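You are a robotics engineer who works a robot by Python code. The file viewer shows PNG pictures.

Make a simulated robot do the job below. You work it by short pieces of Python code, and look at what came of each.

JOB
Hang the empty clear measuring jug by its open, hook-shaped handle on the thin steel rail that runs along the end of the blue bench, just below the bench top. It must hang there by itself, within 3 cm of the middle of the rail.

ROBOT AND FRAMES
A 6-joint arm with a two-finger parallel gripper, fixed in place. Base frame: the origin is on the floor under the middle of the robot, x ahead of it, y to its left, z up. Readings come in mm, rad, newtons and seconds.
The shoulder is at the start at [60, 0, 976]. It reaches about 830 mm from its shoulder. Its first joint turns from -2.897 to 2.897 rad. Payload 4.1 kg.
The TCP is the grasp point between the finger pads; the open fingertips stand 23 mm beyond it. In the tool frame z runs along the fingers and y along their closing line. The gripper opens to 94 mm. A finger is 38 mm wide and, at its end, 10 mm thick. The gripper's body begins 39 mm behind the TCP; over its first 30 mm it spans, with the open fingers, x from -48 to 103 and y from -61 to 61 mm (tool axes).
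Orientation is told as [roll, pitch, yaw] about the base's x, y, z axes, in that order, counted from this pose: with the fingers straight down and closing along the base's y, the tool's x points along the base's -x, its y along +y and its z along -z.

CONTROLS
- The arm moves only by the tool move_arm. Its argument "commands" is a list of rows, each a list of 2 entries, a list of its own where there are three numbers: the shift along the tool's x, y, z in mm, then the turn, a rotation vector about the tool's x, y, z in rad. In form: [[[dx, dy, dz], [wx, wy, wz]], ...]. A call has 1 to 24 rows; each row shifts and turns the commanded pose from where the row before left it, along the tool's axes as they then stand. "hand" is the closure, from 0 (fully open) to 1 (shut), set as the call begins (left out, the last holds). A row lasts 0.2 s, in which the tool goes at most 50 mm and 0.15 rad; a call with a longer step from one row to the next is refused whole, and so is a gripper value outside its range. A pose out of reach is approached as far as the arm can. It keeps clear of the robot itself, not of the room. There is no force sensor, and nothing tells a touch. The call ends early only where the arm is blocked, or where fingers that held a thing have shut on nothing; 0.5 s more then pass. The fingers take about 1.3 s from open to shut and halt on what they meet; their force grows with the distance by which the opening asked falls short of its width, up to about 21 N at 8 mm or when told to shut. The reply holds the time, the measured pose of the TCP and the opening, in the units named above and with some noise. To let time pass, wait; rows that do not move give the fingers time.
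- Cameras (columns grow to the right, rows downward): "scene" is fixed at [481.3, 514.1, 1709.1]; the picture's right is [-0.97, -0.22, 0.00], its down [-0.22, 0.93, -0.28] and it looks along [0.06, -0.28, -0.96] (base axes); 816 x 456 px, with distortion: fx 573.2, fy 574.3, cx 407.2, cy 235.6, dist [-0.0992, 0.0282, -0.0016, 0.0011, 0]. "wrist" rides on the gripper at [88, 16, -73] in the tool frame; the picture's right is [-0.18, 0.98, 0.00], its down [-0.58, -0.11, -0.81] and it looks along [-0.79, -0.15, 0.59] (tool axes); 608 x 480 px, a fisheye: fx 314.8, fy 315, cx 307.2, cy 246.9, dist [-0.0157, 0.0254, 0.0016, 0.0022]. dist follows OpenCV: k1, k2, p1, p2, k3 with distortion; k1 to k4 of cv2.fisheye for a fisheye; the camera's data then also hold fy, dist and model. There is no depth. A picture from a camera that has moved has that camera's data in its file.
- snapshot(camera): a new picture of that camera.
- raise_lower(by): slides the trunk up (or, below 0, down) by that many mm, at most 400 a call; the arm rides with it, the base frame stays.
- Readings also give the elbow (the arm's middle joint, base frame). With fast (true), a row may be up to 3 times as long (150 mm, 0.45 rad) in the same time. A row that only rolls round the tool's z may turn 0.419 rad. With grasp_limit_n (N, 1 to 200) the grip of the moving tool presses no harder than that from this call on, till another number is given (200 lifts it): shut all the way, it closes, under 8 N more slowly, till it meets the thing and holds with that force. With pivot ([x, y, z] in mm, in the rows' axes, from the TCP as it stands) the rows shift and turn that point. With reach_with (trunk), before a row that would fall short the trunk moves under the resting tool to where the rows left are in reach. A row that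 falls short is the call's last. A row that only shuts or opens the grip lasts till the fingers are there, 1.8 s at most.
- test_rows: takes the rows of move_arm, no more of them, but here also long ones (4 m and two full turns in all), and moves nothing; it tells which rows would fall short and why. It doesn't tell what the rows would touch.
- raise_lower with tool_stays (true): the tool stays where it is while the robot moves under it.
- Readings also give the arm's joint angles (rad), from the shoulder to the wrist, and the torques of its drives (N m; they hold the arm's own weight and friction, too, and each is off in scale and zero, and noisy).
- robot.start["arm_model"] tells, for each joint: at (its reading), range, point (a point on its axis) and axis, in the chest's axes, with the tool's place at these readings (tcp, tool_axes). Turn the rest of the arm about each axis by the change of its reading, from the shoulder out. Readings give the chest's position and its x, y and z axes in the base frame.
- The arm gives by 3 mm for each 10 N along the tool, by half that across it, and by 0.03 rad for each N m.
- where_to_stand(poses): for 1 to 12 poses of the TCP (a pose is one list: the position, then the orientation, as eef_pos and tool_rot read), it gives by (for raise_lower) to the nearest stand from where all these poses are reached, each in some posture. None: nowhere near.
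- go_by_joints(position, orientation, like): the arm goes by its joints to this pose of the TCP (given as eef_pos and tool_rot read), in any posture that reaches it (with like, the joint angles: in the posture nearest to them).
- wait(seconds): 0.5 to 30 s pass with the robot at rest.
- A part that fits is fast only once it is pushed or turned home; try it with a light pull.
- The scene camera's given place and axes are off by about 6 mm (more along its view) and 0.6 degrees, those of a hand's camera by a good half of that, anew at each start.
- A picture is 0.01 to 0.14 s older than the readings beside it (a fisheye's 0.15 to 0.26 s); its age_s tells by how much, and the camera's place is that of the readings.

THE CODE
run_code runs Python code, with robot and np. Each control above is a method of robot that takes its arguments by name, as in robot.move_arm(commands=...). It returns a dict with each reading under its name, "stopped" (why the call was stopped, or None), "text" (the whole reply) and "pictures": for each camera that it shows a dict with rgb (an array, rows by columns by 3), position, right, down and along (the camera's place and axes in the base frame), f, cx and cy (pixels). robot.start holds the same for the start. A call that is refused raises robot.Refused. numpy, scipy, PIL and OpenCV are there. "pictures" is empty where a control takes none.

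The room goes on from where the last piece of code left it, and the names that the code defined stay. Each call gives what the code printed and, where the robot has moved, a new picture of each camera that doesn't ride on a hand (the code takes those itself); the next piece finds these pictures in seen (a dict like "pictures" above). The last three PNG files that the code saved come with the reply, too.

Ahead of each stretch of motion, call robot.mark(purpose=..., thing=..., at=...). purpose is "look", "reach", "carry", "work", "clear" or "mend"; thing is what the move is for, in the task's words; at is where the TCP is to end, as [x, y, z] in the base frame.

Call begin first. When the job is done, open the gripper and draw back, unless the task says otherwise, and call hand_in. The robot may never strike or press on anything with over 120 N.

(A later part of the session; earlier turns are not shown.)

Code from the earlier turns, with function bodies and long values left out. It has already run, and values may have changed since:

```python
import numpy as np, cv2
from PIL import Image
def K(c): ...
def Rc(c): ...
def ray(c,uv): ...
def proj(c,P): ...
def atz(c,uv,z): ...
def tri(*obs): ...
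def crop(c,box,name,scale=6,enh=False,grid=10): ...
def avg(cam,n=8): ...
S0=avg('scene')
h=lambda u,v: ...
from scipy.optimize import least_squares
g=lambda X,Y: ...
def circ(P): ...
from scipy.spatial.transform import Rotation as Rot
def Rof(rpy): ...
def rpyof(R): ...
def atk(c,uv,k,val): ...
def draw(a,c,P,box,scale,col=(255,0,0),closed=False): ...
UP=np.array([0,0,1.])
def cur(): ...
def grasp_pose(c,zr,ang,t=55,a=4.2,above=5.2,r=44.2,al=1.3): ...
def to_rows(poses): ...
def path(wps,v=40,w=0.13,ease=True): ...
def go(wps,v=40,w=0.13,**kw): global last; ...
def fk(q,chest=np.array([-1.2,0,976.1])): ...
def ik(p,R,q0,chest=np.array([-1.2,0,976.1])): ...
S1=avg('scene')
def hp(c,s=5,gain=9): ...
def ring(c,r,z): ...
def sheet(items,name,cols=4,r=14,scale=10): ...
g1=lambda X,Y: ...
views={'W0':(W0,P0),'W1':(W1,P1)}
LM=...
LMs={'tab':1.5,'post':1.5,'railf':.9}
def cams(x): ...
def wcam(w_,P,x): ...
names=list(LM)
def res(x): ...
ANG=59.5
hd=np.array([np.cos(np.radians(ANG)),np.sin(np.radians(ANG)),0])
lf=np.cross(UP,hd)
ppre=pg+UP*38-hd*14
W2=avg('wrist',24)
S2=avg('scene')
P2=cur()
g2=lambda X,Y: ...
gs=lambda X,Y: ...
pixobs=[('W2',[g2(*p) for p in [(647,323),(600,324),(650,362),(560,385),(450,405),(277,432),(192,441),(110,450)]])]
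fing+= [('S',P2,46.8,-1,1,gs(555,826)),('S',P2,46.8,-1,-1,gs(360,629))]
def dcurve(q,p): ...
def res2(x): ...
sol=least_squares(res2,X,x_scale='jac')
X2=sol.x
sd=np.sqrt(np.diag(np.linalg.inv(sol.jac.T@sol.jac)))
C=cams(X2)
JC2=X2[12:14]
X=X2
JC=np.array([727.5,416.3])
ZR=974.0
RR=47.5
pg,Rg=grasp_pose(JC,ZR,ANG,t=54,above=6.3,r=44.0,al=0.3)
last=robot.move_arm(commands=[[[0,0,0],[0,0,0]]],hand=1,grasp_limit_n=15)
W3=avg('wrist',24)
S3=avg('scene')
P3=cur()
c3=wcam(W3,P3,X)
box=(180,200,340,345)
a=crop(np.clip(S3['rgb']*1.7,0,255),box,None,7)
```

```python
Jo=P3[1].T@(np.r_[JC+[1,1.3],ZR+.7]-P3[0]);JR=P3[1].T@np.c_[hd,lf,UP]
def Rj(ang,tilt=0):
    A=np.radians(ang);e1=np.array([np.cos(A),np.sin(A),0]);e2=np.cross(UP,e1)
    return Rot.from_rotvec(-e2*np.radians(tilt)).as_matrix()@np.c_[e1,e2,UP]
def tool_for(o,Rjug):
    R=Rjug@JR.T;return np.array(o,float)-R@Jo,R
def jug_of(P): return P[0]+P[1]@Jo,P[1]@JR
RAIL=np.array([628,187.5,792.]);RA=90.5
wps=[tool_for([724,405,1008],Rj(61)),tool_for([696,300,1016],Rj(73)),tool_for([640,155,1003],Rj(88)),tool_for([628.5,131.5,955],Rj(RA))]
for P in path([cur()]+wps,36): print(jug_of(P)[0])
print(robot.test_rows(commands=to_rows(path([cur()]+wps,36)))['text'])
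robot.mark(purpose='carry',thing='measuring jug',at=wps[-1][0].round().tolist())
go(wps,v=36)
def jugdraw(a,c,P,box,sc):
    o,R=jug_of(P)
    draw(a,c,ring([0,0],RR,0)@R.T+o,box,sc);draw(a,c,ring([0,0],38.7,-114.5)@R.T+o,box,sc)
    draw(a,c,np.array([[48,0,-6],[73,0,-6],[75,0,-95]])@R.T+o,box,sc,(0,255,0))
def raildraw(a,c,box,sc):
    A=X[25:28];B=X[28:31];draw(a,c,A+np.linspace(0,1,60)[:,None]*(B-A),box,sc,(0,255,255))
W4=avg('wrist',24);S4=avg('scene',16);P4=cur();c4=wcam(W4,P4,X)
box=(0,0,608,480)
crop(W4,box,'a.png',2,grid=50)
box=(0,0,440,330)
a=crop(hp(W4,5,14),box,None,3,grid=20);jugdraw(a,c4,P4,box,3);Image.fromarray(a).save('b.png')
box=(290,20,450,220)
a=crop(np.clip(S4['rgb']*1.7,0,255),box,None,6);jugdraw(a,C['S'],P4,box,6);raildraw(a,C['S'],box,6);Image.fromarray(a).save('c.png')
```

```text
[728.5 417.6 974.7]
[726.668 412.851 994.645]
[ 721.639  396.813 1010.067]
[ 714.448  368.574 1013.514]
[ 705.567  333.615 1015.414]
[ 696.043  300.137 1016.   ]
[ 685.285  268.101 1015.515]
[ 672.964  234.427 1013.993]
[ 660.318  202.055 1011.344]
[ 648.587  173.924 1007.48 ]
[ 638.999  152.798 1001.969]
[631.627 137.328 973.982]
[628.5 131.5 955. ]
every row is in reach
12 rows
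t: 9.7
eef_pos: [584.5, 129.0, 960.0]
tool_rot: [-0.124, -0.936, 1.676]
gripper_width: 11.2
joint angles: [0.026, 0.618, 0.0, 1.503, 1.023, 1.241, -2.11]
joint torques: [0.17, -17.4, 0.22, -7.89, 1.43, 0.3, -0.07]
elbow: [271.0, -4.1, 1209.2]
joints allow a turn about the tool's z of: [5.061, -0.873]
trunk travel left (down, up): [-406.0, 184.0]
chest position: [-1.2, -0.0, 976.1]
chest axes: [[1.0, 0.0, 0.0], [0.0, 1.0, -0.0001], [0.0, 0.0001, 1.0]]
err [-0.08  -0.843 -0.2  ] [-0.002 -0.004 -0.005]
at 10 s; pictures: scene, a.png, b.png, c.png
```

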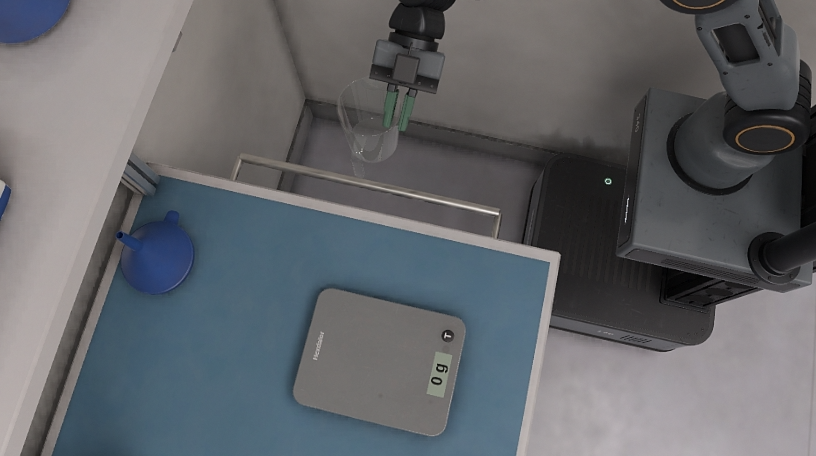

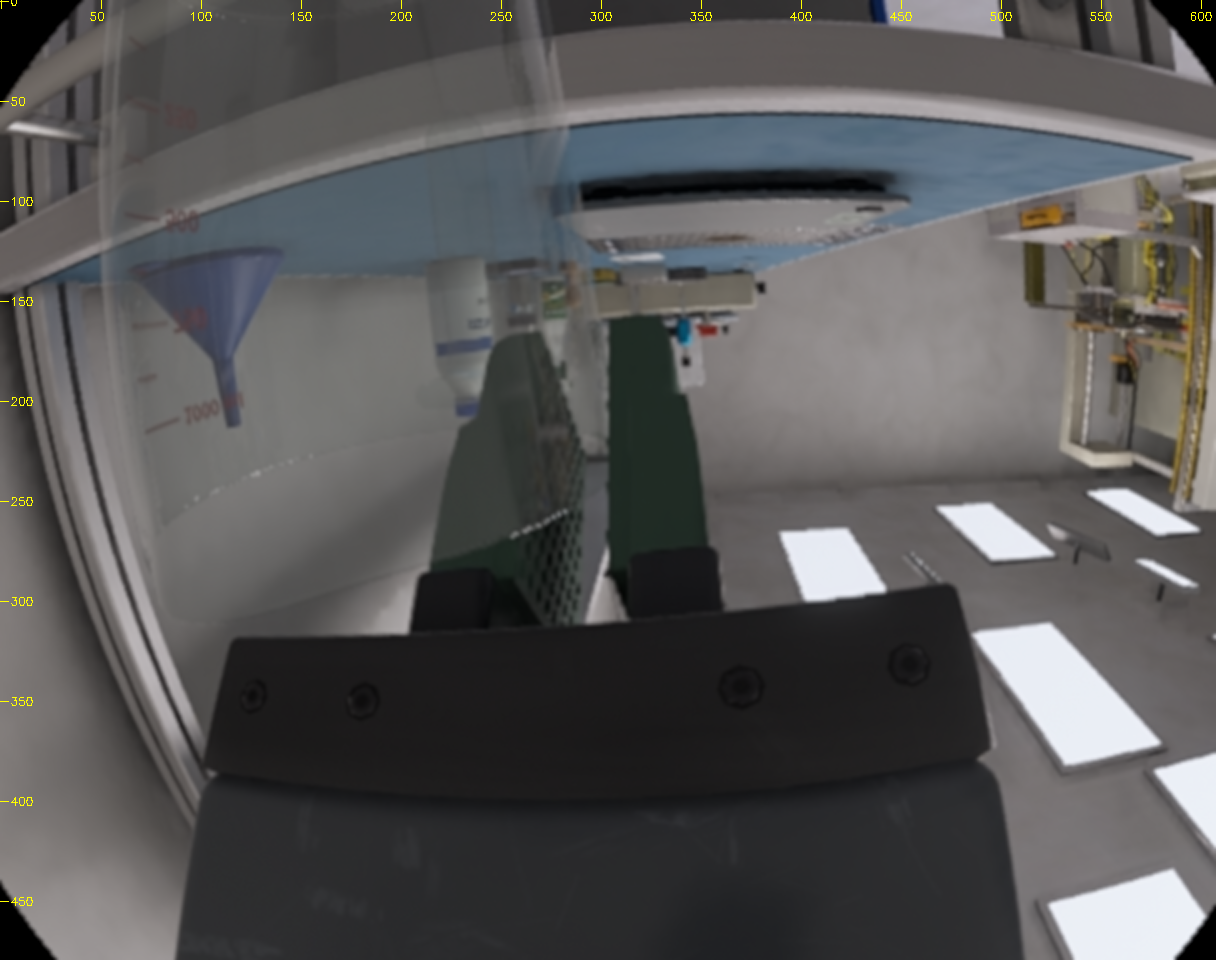

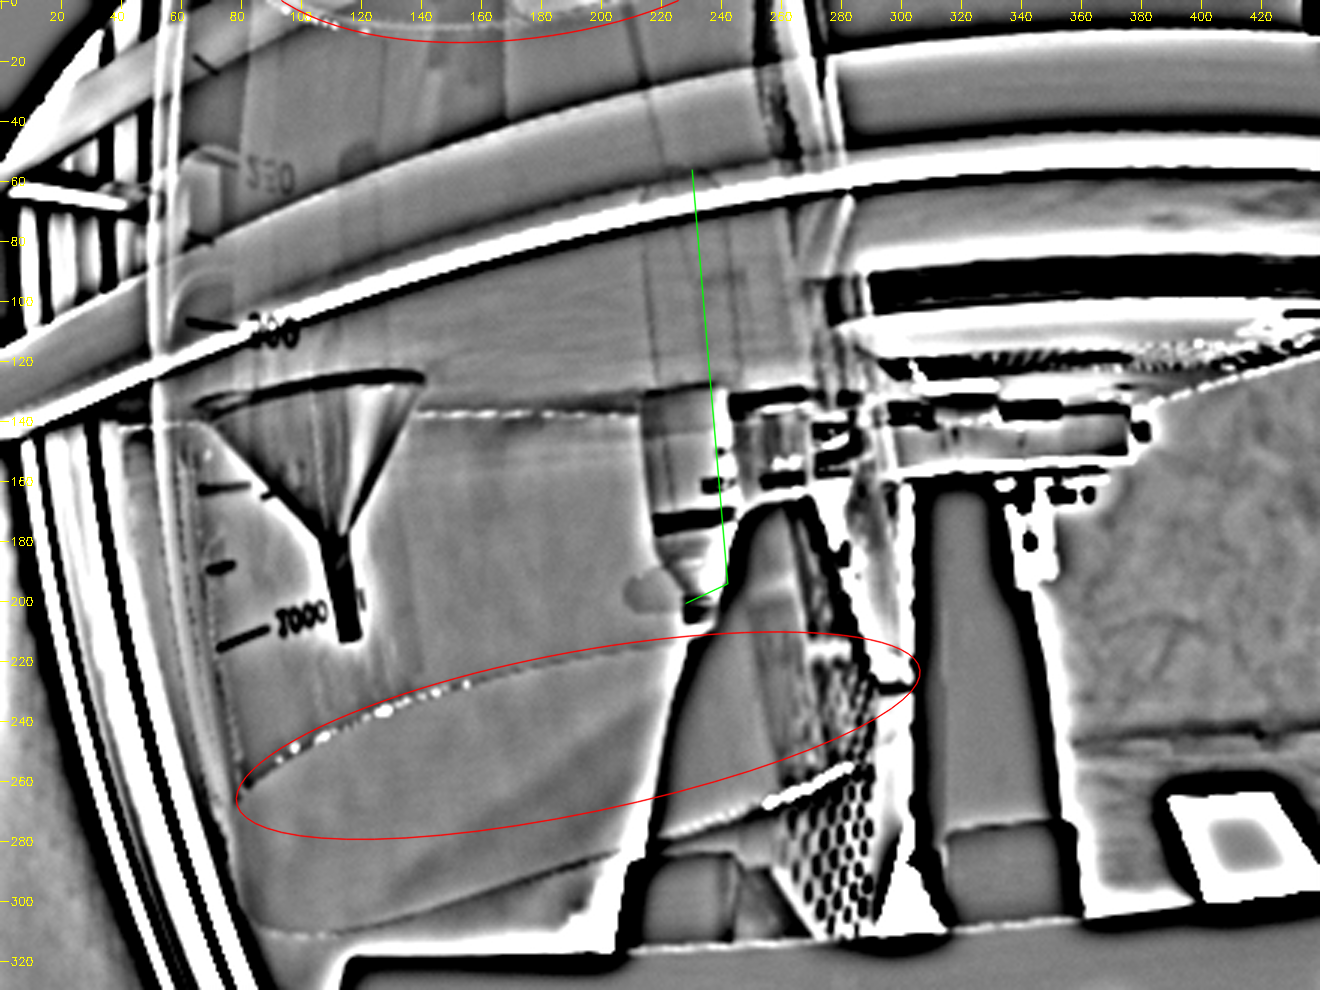

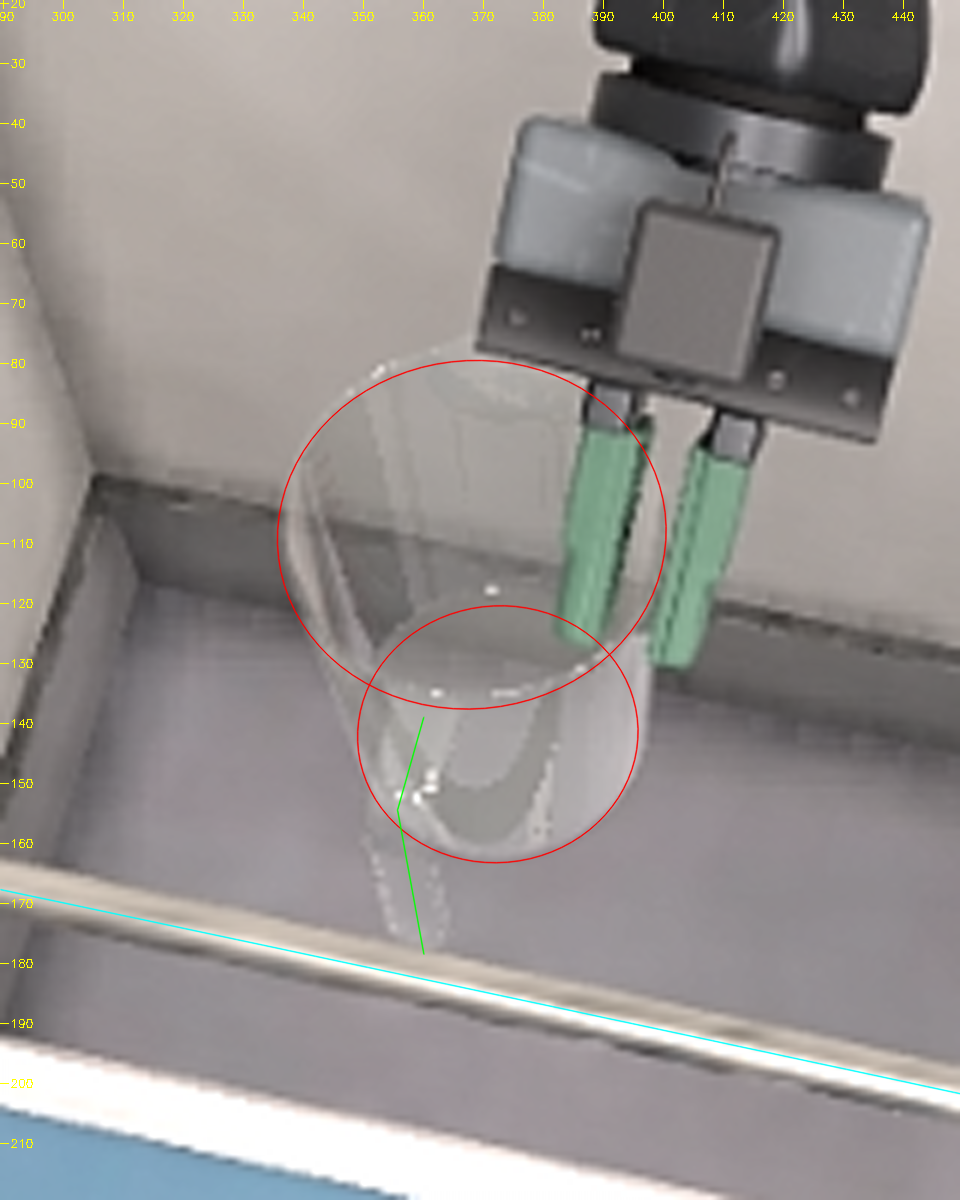

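```python
from scipy.ndimage import map_coordinates
def railband(a,c,A,B,rad,box,sc):
    P=A+np.linspace(0,1,80)[:,None]*(B-A);n=np.cross(B-A,A-c['position']);n/=np.linalg.norm(n)
    for k in(-1,1): draw(a,c,P+k*rad*n,box,sc,(255,0,0))
box=(0,0,140,90)
a=crop(W4,box,None,8,True);railband(a,c4,X[25:28],X[28:31],7,box,8);Image.fromarray(a).save('a.png')
box=(0,0,608,170)
a=crop(W4,box,None,2,grid=50);A=X[22:25];B=X[40:43];draw(a,c4,A+np.linspace(0,1,80)[:,None]*(B-A),box,2);Image.fromarray(a).save('b.png')
def profile(c,A,B,t0,t1,off=np.arange(-14,14.1,1)):
    P=A+np.linspace(t0,t1,60)[:,None]*(B-A);n=np.cross(B-A,A-c['position']);n/=np.linalg.norm(n);im=c['rgb'].mean(2)
    out=[]
    for o in off:
        q=proj(c,P+o*n);out.append(map_coordinates(im,[q[:,1],q[:,0]],order=1).mean())
    print('n',n);print(dict(zip(off.astype(int).tolist(),np.round(out).astype(int).tolist())))
A=X[25:28];B=X[28:31]
profile(C['S'],A,B,.3,.7);profile(C['W0'],A,B,.03,.12);profile(C['W0'],A,B,.35,.6);profile(c4,A,B,.68,.76)
crop(hp(S4,4,10),(325,70,420,195),'c.png',9);
```

```text
n [-0.01   0.941 -0.338]
{-14: 89, -13: 89, -12: 89, -11: 88, -10: 88, -9: 89, -8: 96, -7: 107, -6: 113, -5: 114, -4: 112, -3: 110, -2: 112, -1: 122, 0: 140, 1: 151, 2: 140, 3: 117, 4: 96, 5: 80, 6: 70, 7: 70, 8: 78, 9: 87, 10: 90, 11: 89, 12: 89, 13: 89, 14: 89}
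n [-0.01   0.938 -0.346]
{-14: 88, -13: 88, -12: 88, -11: 87, -10: 87, -9: 89, -8: 95, -7: 102, -6: 110, -5: 116, -4: 118, -3: 120, -2: 121, -1: 123, 0: 126, 1: 127, 2: 126, 3: 120, 4: 112, 5: 102, 6: 93, 7: 85, 8: 81, 9: 81, 10: 84, 11: 87, 12: 88, 13: 88, 14: 88}
n [-0.01   0.938 -0.346]
{-14: 105, -13: 104, -12: 104, -11: 104, -10: 104, -9: 105, -8: 106, -7: 107, -6: 108, -5: 109, -4: 110, -3: 109, -2: 108, -1: 106, 0: 104, 1: 102, 2: 99, 3: 96, 4: 93, 5: 90, 6: 88, 7: 88, 8: 88, 9: 90, 10: 91, 11: 91, 12: 91, 13: 91, 14: 91}
n [-0.007  0.63   0.776]
{-14: 0, -13: 0, -12: 0, -11: 0, -10: 1, -9: 7, -8: 11, -7: 17, -6: 22, -5: 28, -4: 34, -3: 40, -2: 47, -1: 54, 0: 61, 1: 66, 2: 71, 3: 75, 4: 79, 5: 83, 6: 85, 7: 82, 8: 77, 9: 76, 10: 76, 11: 76, 12: 76, 13: 76, 14: 76}
at 10 s; pictures: a.png, b.png, c.png
```

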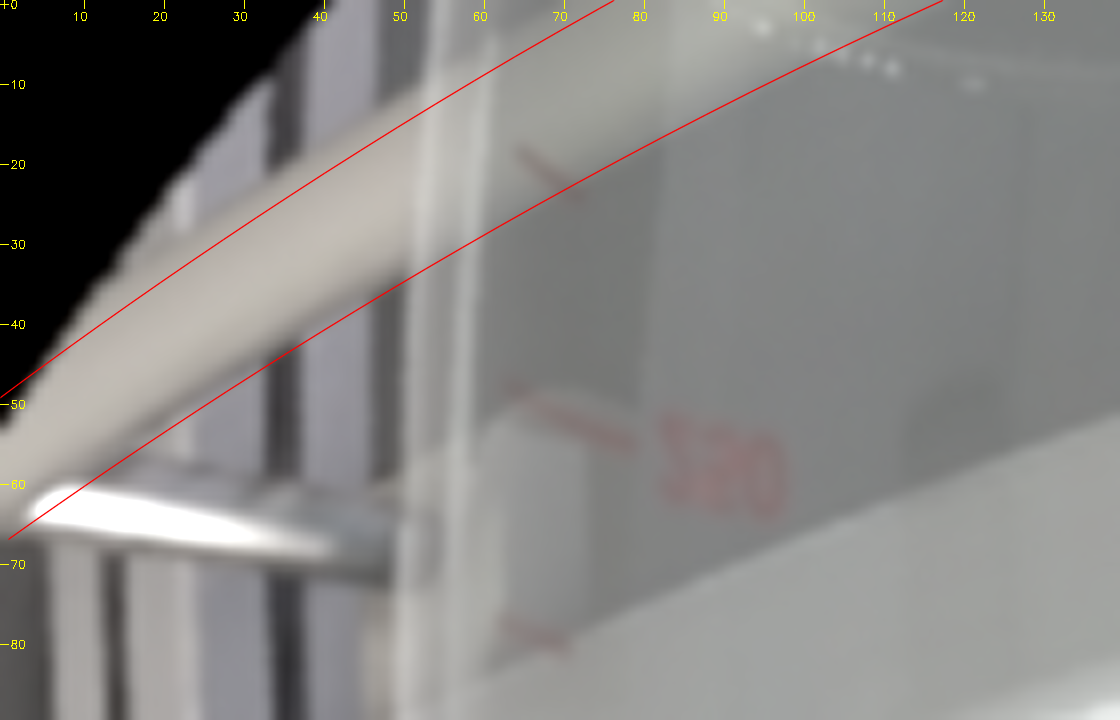

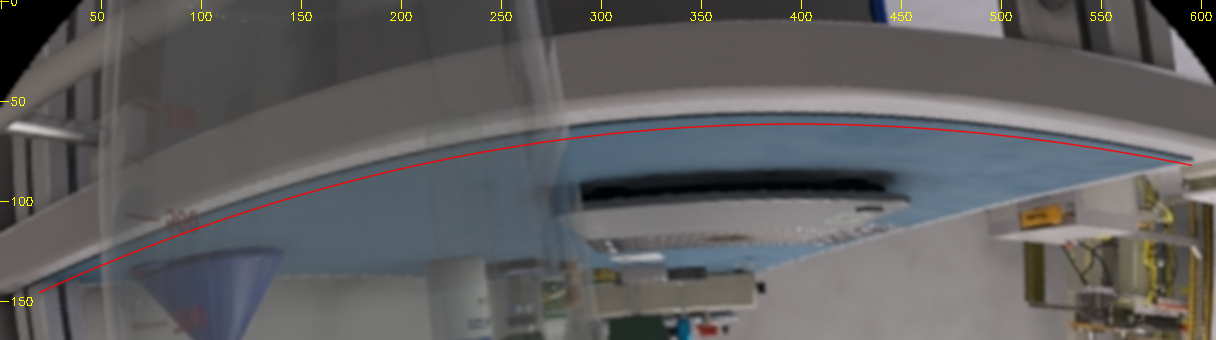

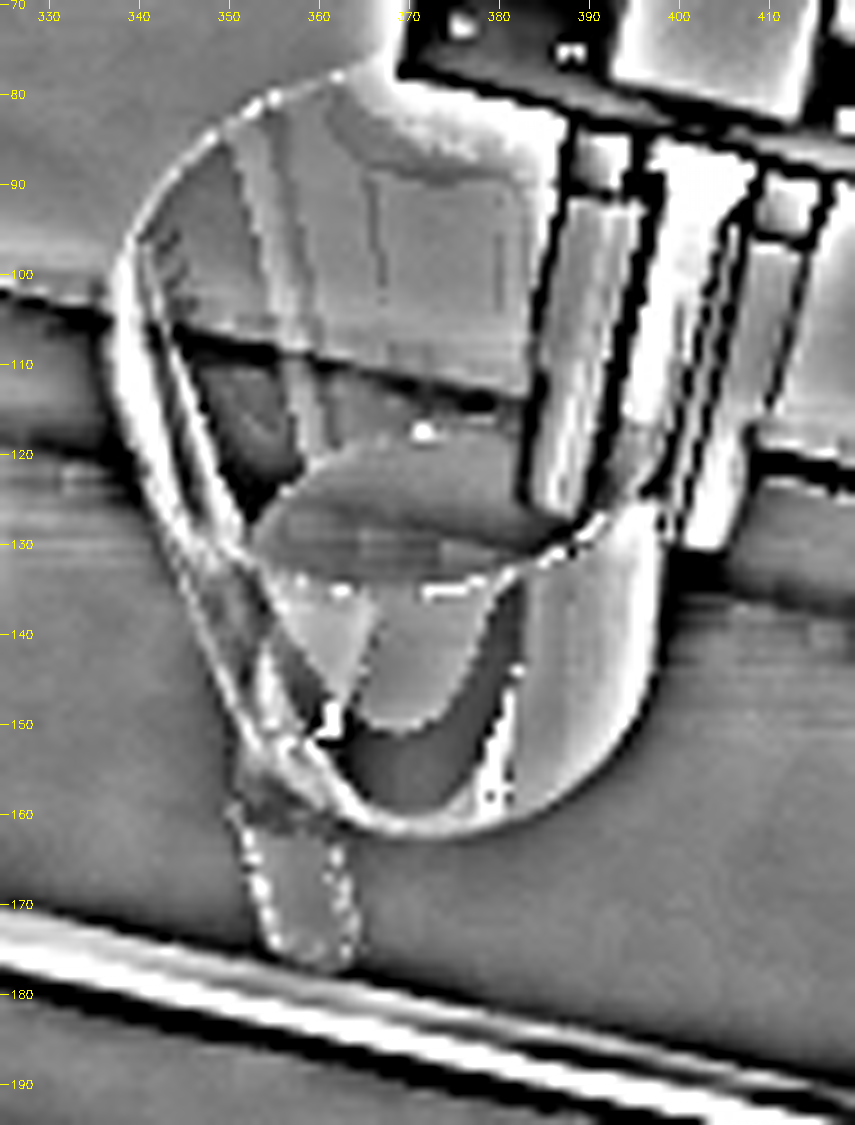

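```python
views['W4']=(W4,P4)
LM['blue'].append(('W4',(595.5,78.8)))
LMs['blue']=.8
g4=lambda X_,Y:(X_/8-.5,Y/8-.5)
lineobs=[('W4','rail',g4(305,258)),('W4','rail',g4(410,190)),('W4','rail',g4(190,338)),('W4','edge',(400,56.5)),('W4','edge',(500,62.7)),('W4','edge',(200,80))]
fing+=[('S',P4,11.2,-1,1,(399.0,130.5)),('S',P4,11.2,-1,-1,(389.5,127.8))]
def res3(x):
    C=cams(x);r=[res2(x)]
    for v,k,uv in lineobs:
        A,B=(x[25:28],x[28:31]) if k=='rail' else (x[22:25],x[40:43])
        r.append([dcurve(proj(C[v],A+np.linspace(0,1,60)[:,None]*(B-A)),np.array(uv))/1.2])
    return np.concatenate(r)
def solve():
    sol=least_squares(res3,X,x_scale='jac');X2=sol.x;sd=np.sqrt(np.diag(np.linalg.inv(sol.jac.T@sol.jac)))
    print(2*sol.cost,len(sol.fun)-len(X));print(X2[:12]);print(X2[12:22],sd[12:22]);print(np.round(sol.fun[-24:],1))
    for i,n in enumerate(names[:3]): print(n,X2[22+3*i:25+3*i],sd[22+3*i:25+3*i])
    return X2
X3=solve();C3=cams(X3)
gq=lambda X_,Y:(325+X_/9-.5,70+Y/9-.5)
# jug pose in hand from both cameras
obsS_rim=[gq(*p) for p in [(342,590),(435,591),(480,582),(515,571),(555,553),(140,232),(175,170)]]
obsS_bot=[gq(*p) for p in [(425,828),(360,812),(520,808),(600,760),(645,690),(262,515),(310,465)]]
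g3=lambda X_,Y:(X_/3-.5,Y/3-.5)
obsW_rim=[g3(*p) for p in [(293,747),(322,737),(385,711),(436,692),(466,685),(560,660),(670,642),(850,765)]]
obsW_bot=[g4(762,27),g4(843,55),g4(892,69),g4(974,78)]
def fitjug(P,cs,cw,oS_rim,oS_bot,oW_rim,oW_bot,x):
    H=x[14]-x[16]
    def f(d):
        o=P[0]+P[1]@(Jo+d[:3]);R=P[1]@Rot.from_rotvec(d[3:]).as_matrix()@JR;r=[d[:3]/4,d[3:]/.05]
        for c,pts,rad,z,sg in[(cs,oS_rim,x[15],0,.8),(cs,oS_bot,x[17],-H,1.),(cw,oW_rim,x[15],0,1.5),(cw,oW_bot,x[17],-H,1.5)]:
            q=proj(c,ring([0,0],rad,z)@R.T+o);r.append([dcurve(q,np.array(p))/sg for p in pts])
        return np.concatenate(r)
    so=least_squares(f,np.zeros(6),x_scale='jac');print(so.x,np.round(so.fun,1));return Jo+so.x[:3],Rot.from_rotvec(so.x[3:]).as_matrix()@JR
Jo2,JR2=fitjug(P4,C3['S'],C3['W4'],obsS_rim,obsS_bot,obsW_rim,obsW_bot,X3)
o=P4[0]+P4[1]@Jo2;R=P4[1]@JR2;print(o,R)
P,e=tri((C3['S'],gq(315,965)),(C3['W4'],g3(683,165)));print('tip',P,e,R.T@(P-o))
```

```text
79.69188162142825 97
[-5.056 -1.356 -4.462  0.011 -0.001  0.011  1.61   5.063  1.973 -0.005
  0.01   0.004]
[728.097 417.062 973.659  47.416 859.067  38.681  18.805  24.167   1.697
 852.969] [0.618 0.732 0.698 0.29  1.034 0.33  0.262 0.986 0.245 0.829]
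[ 1.1  0.1  0.7 -1.4 -0.6  0.4 -1.2  0.8  0.7 -0.7 -1.8 -0.7 -0.3  0.2
 -0.2  0.5 -0.1  0.  -0.1  0.1 -0.5  0.9  0.5  0.4]
blue [312.964 268.588 852.878] [0.838 0.757 0.807]
railn [400.908 185.012 790.206] [0.911 1.077 1.054]
railf [858.332 190.71  790.23 ] [1.474 1.402 1.027]
[-0.445 -0.35  -2.439 -0.006  0.018  0.004] [-0.1 -0.1 -0.6 -0.1  0.4  0.1 -0.1 -0.2 -0.2 -0.1  0.  -0.5  0.2  1.2
  1.   0.3  0.3 -0.   1.3  1.3 -1.   0.1  0.4  0.1  0.5 -0.2 -0.7 -0.9
  0.1 -0.1 -0.  -0.6]
[628.675 128.738 956.807] [[-0.005 -1.     0.002]
 [ 1.    -0.005  0.02 ]
 [-0.02   0.002  1.   ]]
tip [630.614 203.932 859.51 ] [1.0, 1.0] [ 77.125  -2.543 -95.76 ]
at 10 s; pictures: none, as the robot has not moved
```

```python
X=X3;C=C3;Jo,JR=Jo2,JR2
c=C['S'];JC=X[12:14];ZR=X[14]
A=np.radians(58.8);e1=np.array([np.cos(A),np.sin(A),0]);e2=np.cross(UP,e1)
rs=np.arange(20,95,.125);zs=np.arange(30,-130,-.16)
P=np.r_[JC,ZR]+rs[None,:,None]*e1+zs[:,None,None]*UP
q=proj(c,P.reshape(-1,3)).reshape(len(zs),len(rs),2).astype(np.float32)
im=((S0['rgb']+S1['rgb'])/2).astype(np.float32)
a=cv2.remap(im,q[...,0],q[...,1],cv2.INTER_CUBIC)
lo,hi=np.percentile(a,[1,97],axis=(0,1));a=np.ascontiguousarray(np.clip((a-lo)/(hi-lo)*255,0,255).astype(np.uint8))
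for r in range(30,95,10): cv2.line(a,((r-20)*8,0),((r-20)*8,1000),(255,0,0),1);cv2.putText(a,str(r),((r-20)*8+2,12),0,.45,(255,0,0))
for z in range(20,-130,-20): cv2.putText(a,str(z),(2,int((30-z)/.16)),0,.45,(255,0,0))
Image.fromarray(a).save('a.png')
```

```text
at 10 s; pictures: a.png
```

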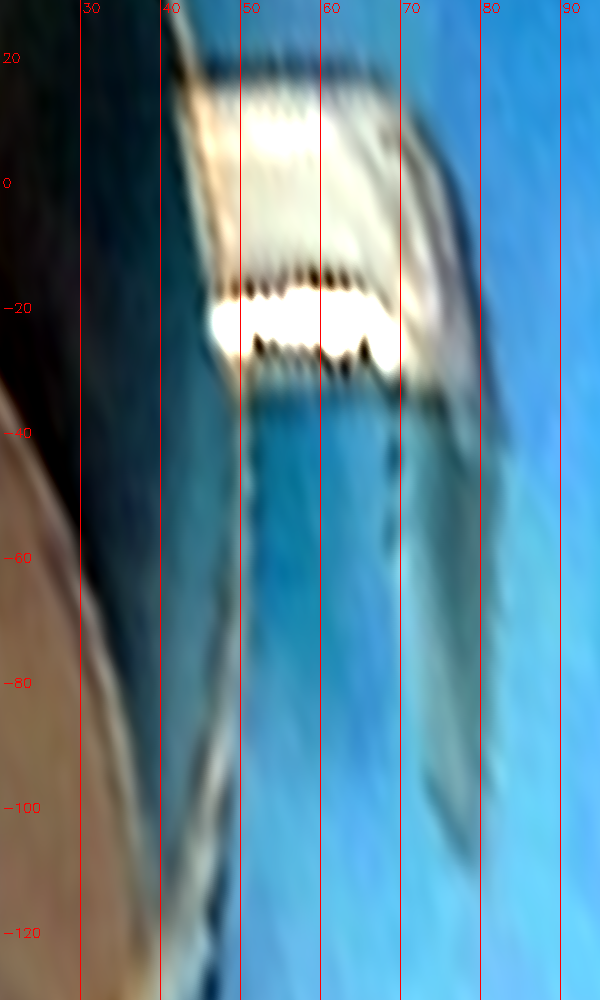

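```python
RAIL=(X[25:28]+X[28:31])/2;RA=90.7
def hook(r,z,tilt):
    R=Rj(RA,tilt);return tool_for(RAIL-R@np.array([r,-1.5,z]),R)
wps=[hook(57,-122,0),hook(57.3,-62,0)]
robot.mark(purpose='carry',thing='measuring jug',at=hook(60.5,-19.5,43)[0].round().tolist())
go(wps,v=24)
def look(box2=(300,50,450,230)):
    W=avg('wrist',24);S=avg('scene',16);P=cur();cw=wcam(W,P,X)
    o,R=jug_of(P);print('rail in jug',R.T@(RAIL-o),'tilt',np.degrees(np.arcsin(R[2,0])))
    box=(0,0,608,480)
    a=crop(np.clip(W['rgb']*1.3,0,255),box,None,2,grid=50);railband(a,cw,X[25:28],X[28:31],7.7,box,2);Image.fromarray(a).save('a.png')
    box=(0,0,440,330)
    a=crop(hp(W,5,12),box,None,3,grid=20);jugdraw(a,cw,P,box,3);Image.fromarray(a).save('b.png')
    a=crop(np.clip(S['rgb']*1.7,0,255),box2,None,6);jugdraw(a,C['S'],P,box2,6);Image.fromarray(a).save('c.png')
    return W,S,P,cw
W5,S5,P5,c5=look()
```

```text
6 rows
t: 11.2
eef_pos: [584.9, 131.7, 855.5]
tool_rot: [-0.133, -0.954, 1.691]
gripper_width: 11.2
joint angles: [0.024, 0.808, 0.0, 1.532, 1.115, 1.15, -2.33]
joint torques: [-0.12, -18.85, 0.15, -6.98, 1.01, 0.4, 0.01]
elbow: [310.6, -6.6, 1162.3]
joints allow a turn about the tool's z of: [5.236, -0.524]
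trunk travel left (down, up): [-406.0, 184.0]
chest position: [-1.0, -0.0, 976.1]
chest axes: [[1.0, 0.0, -0.0002], [0.0, 1.0, -0.0001], [0.0002, 0.0001, 1.0]]
err [0.262 1.27  0.182] [-0.002 -0.001  0.001]
rail in jug [ 56.117  -1.183 -62.138] tilt -0.095310729922702
at 11 s; pictures: scene, a.png, b.png, c.png
```

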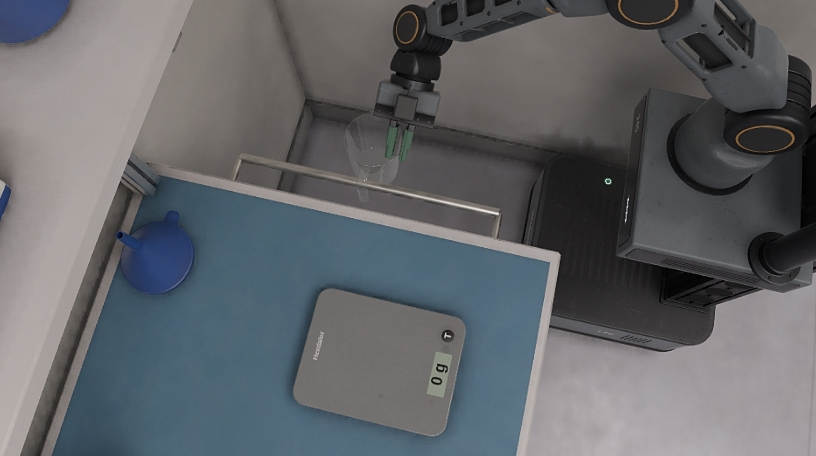

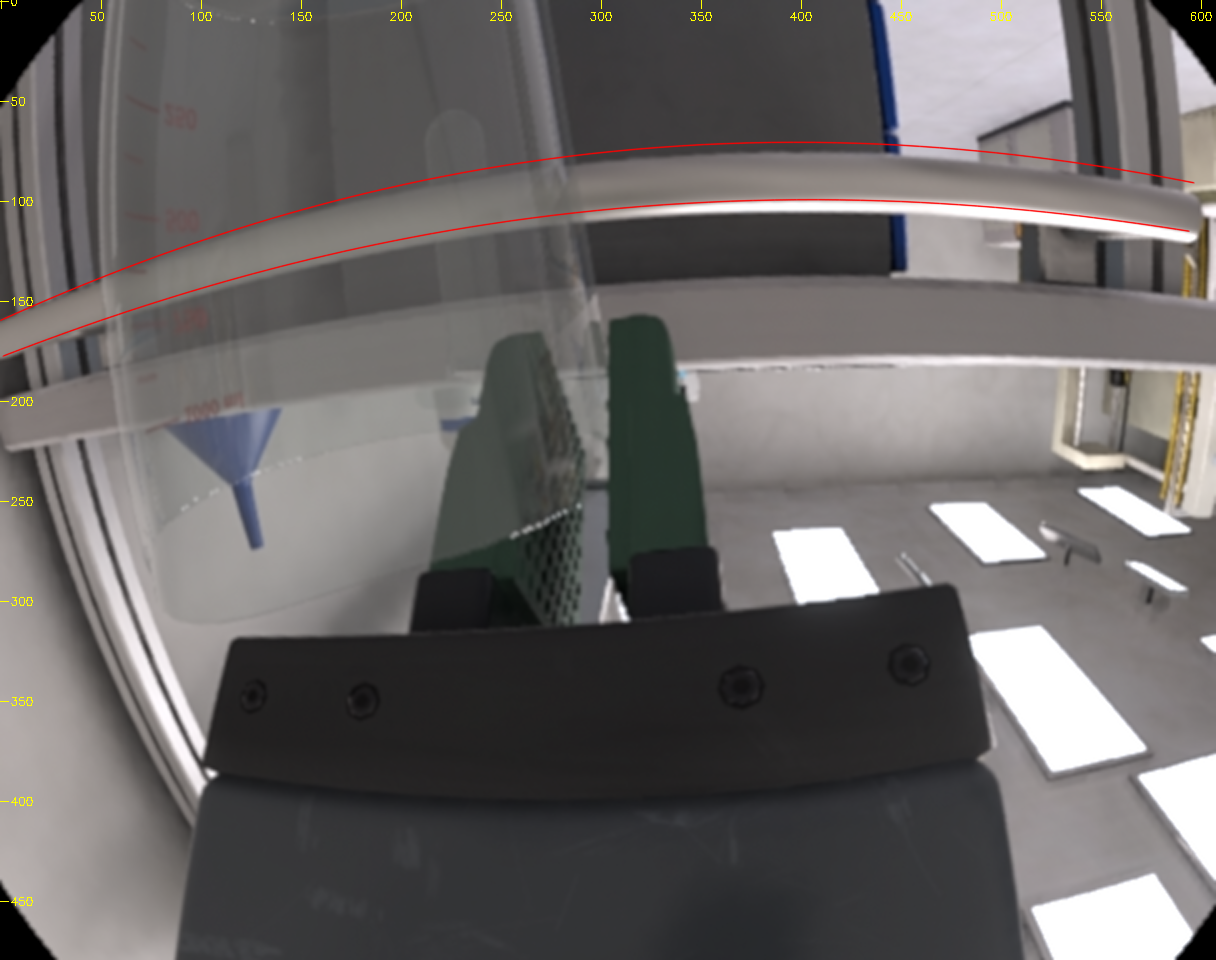

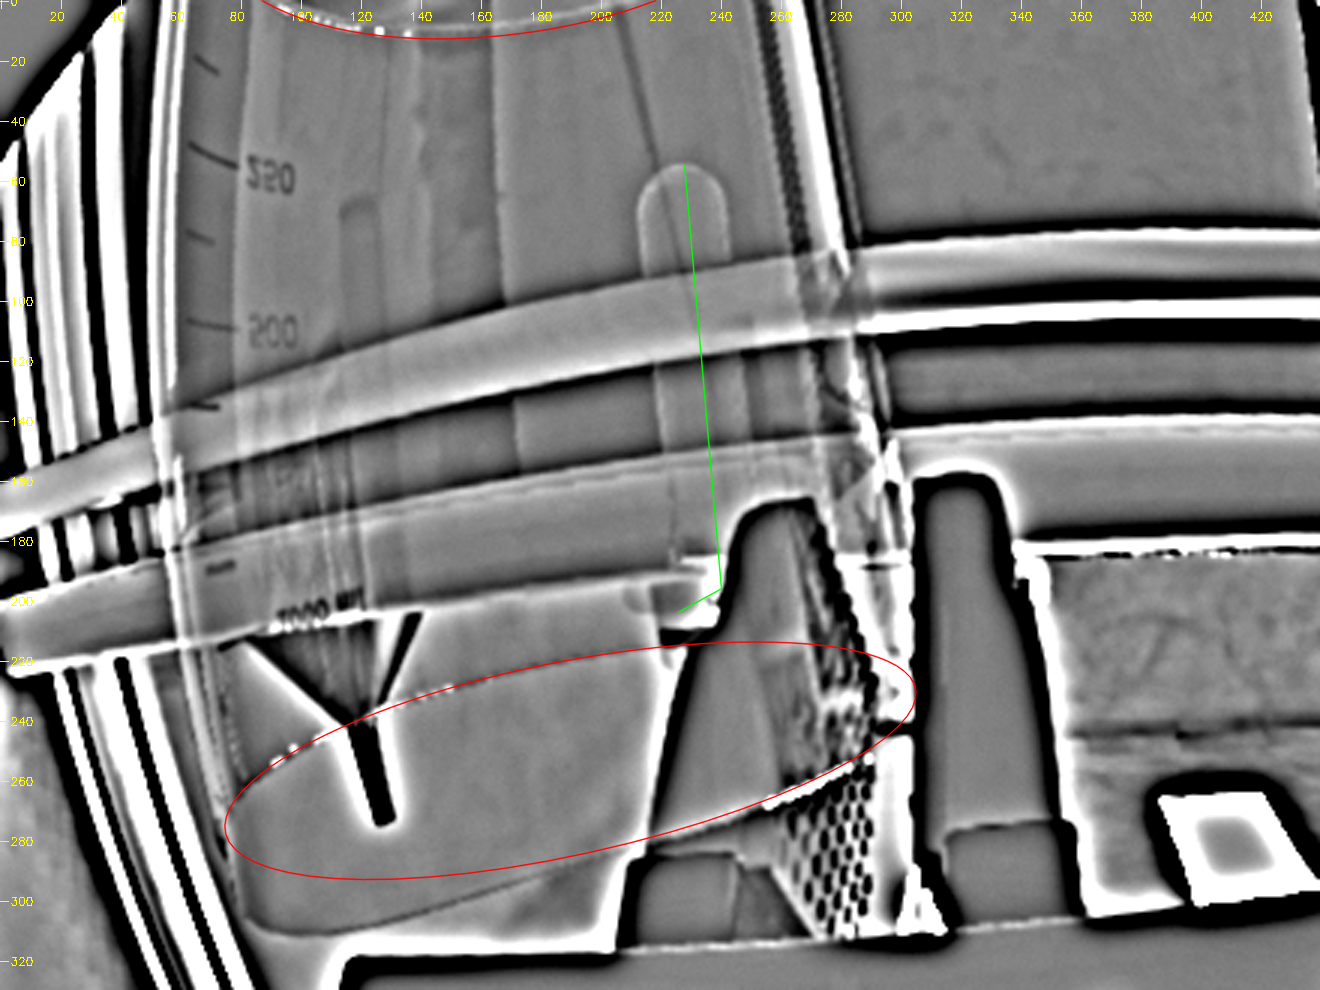

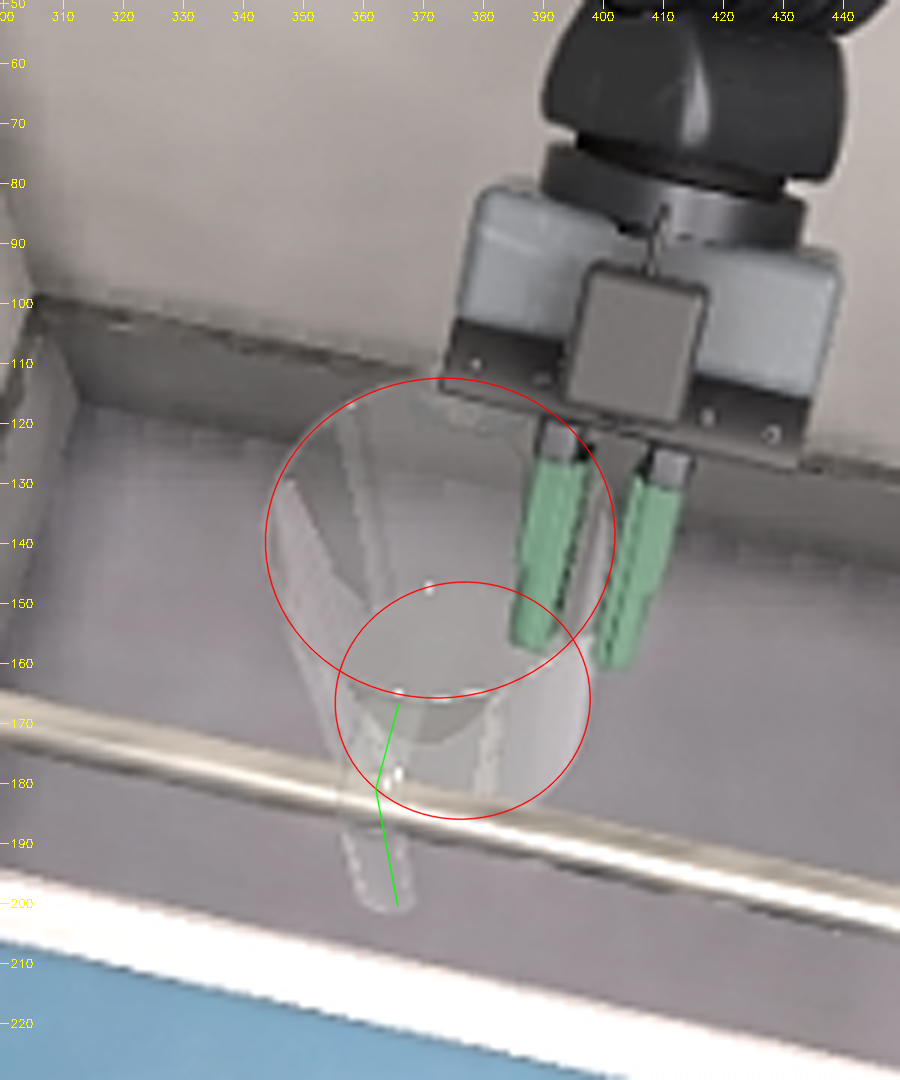

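```python
views['W5']=(W5,P5)
lineobs+=[('W5','rail',(400,91.2)),('W5','rail',(200,108.0)),('W5','rail',(100,135.0)),('W5','rail',(550,101.5)),('W5','rail',(30,157))]
LM['railn'].append(('W5',(597,110)));LMs['railn']=.8
fing+=[('S',P5,11.2,-1,1,(399.2,160.6)),('S',P5,11.2,-1,-1,(390.5,158.3))]
X4=solve();C4=cams(X4)
def vline(*obs):
    A=np.zeros((2,2));b=np.zeros(2)
    for c,uv in obs:
        o,d=ray(c,uv);d=d[:2]/np.linalg.norm(d[:2]);M=np.eye(2)-np.outer(d,d);A+=M;b+=M@o[:2]
    return np.linalg.solve(A,b)
print('cabinet corner',vline((C4['W5'],(440,50)),(C4['W0'],h(1000,25))))
print('bench side',atk(C4['W5'],(400,137),1,251),atk(C4['W5'],(400,183),1,251))
o,R=jug_of(P5)
cj=dict(C4['W5']);cj['position']=R.T@(cj['position']-o)
for k in('right','down','along'): cj[k]=R.T@cj[k]
print('root low',atk(cj,(218,189),0,47),'root top',atk(cj,(220,204),0,47),'corner',atk(cj,(232,185),0,70))
print('rail',atk(cj,(233,90),0,56),atk(cj,(233,117.5),0,56))
crop(hp(W3,5,14),(190,150,270,230),'a.png',10);
```

```text
99.09224782674464 108
[-5.585 -1.744 -4.695  0.012 -0.002  0.01   1.275  4.842  2.741 -0.003
  0.009  0.001]
[728.297 417.126 973.861  47.432 859.549  38.707  18.768  24.291   1.532
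 852.734] [0.572 0.689 0.681 0.281 1.008 0.329 0.26  0.953 0.227 0.81 ]
[ 0.8 -0.   1.1  1.  -0.4 -2.  -0.7 -0.1  0.4  0.1  0.8 -0.1 -0.4  0.7
  1.   0.2  0.8  0.7 -0.3 -0.9  1.2 -0.3 -0.2  1. ]
blue [313.69  268.583 852.564] [0.788 0.753 0.785]
railn [399.973 185.702 793.036] [0.883 0.948 0.658]
railf [857.751 190.646 792.775] [1.364 1.347 0.671]
cabinet corner [337.888 663.779]
bench side [521.773 251.    816.578] [523.054 251.    850.3  ]
root low [ 47.     -2.66  -14.171] root top [47.    -2.649 -6.021] corner [ 70.     -2.924 -13.189]
rail [ 56.      8.054 -66.922] [ 56.      6.782 -51.591]
at 11 s; pictures: a.png
```

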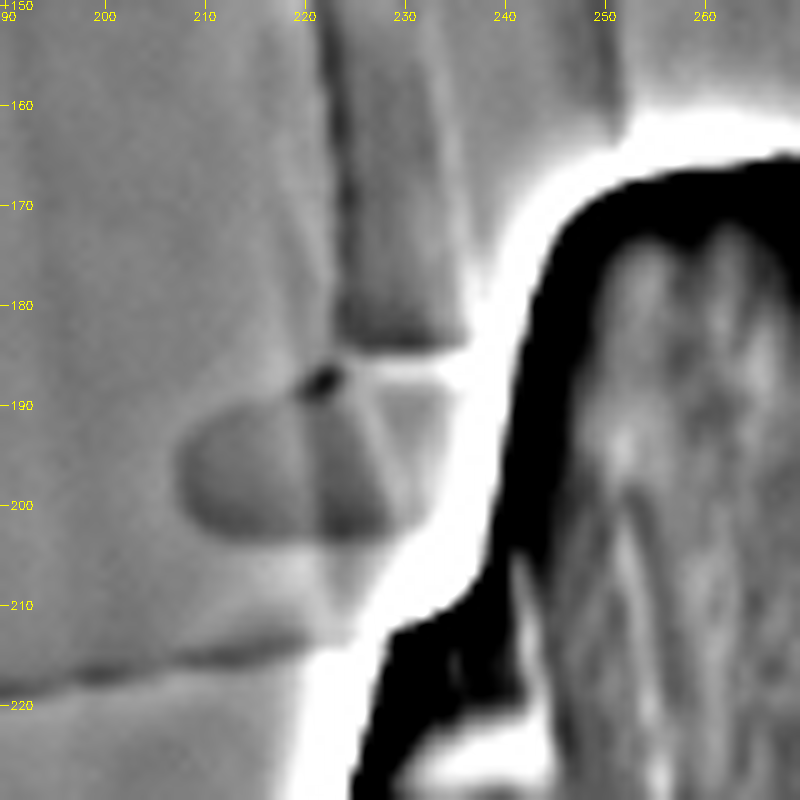

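```python
X=X4;C=C4;RAIL=(X[25:28]+X[28:31])/2
o,R=jug_of(cur());r0=R.T@(RAIL-o);print(RAIL,r0)
u=np.cumsum([.5,1,1,1,1,1,1,1,.8,.4]);u/=u[-1]
poses=[cur()]+[hook(57.3+2.2*t,r0[2]+(-22.3-r0[2])*(1-(1-t)**1.7),44*t) for t in u]
rows=to_rows(poses);print(robot.test_rows(commands=rows)['text'])
robot.mark(purpose='carry',thing='measuring jug',at=poses[-1][0].round().tolist())
last=robot.move_arm(commands=rows);print(last['text'])
W6,S6,P6,c6=look((300,70,450,240))
```

```text
[628.862 188.174 792.906] [ 56.435  -0.432 -59.449]
every row is in reach
t: 13.5
eef_pos: [583.1, 126.9, 771.8]
tool_rot: [-2.799, -1.397, -1.951]
gripper_width: 11.1
joint angles: [0.091, 1.344, 0.0, 1.248, 1.607, 1.742, -2.642]
joint torques: [0.48, -17.45, 0.15, -4.46, 0.22, 0.23, 0.11]
elbow: [369.3, -27.5, 1011.7]
joints allow a turn about the tool's z of: [5.585, -0.349]
trunk travel left (down, up): [-406.0, 184.0]
chest position: [-1.4, -0.0, 976.1]
chest axes: [[1.0, 0.0002, 0.0003], [-0.0002, 1.0, -0.0001], [-0.0003, 0.0001, 1.0]]
rail in jug [ 58.475  -2.39  -24.382] tilt 44.29944200945867
at 14 s; pictures: scene, a.png, b.png, c.png
```

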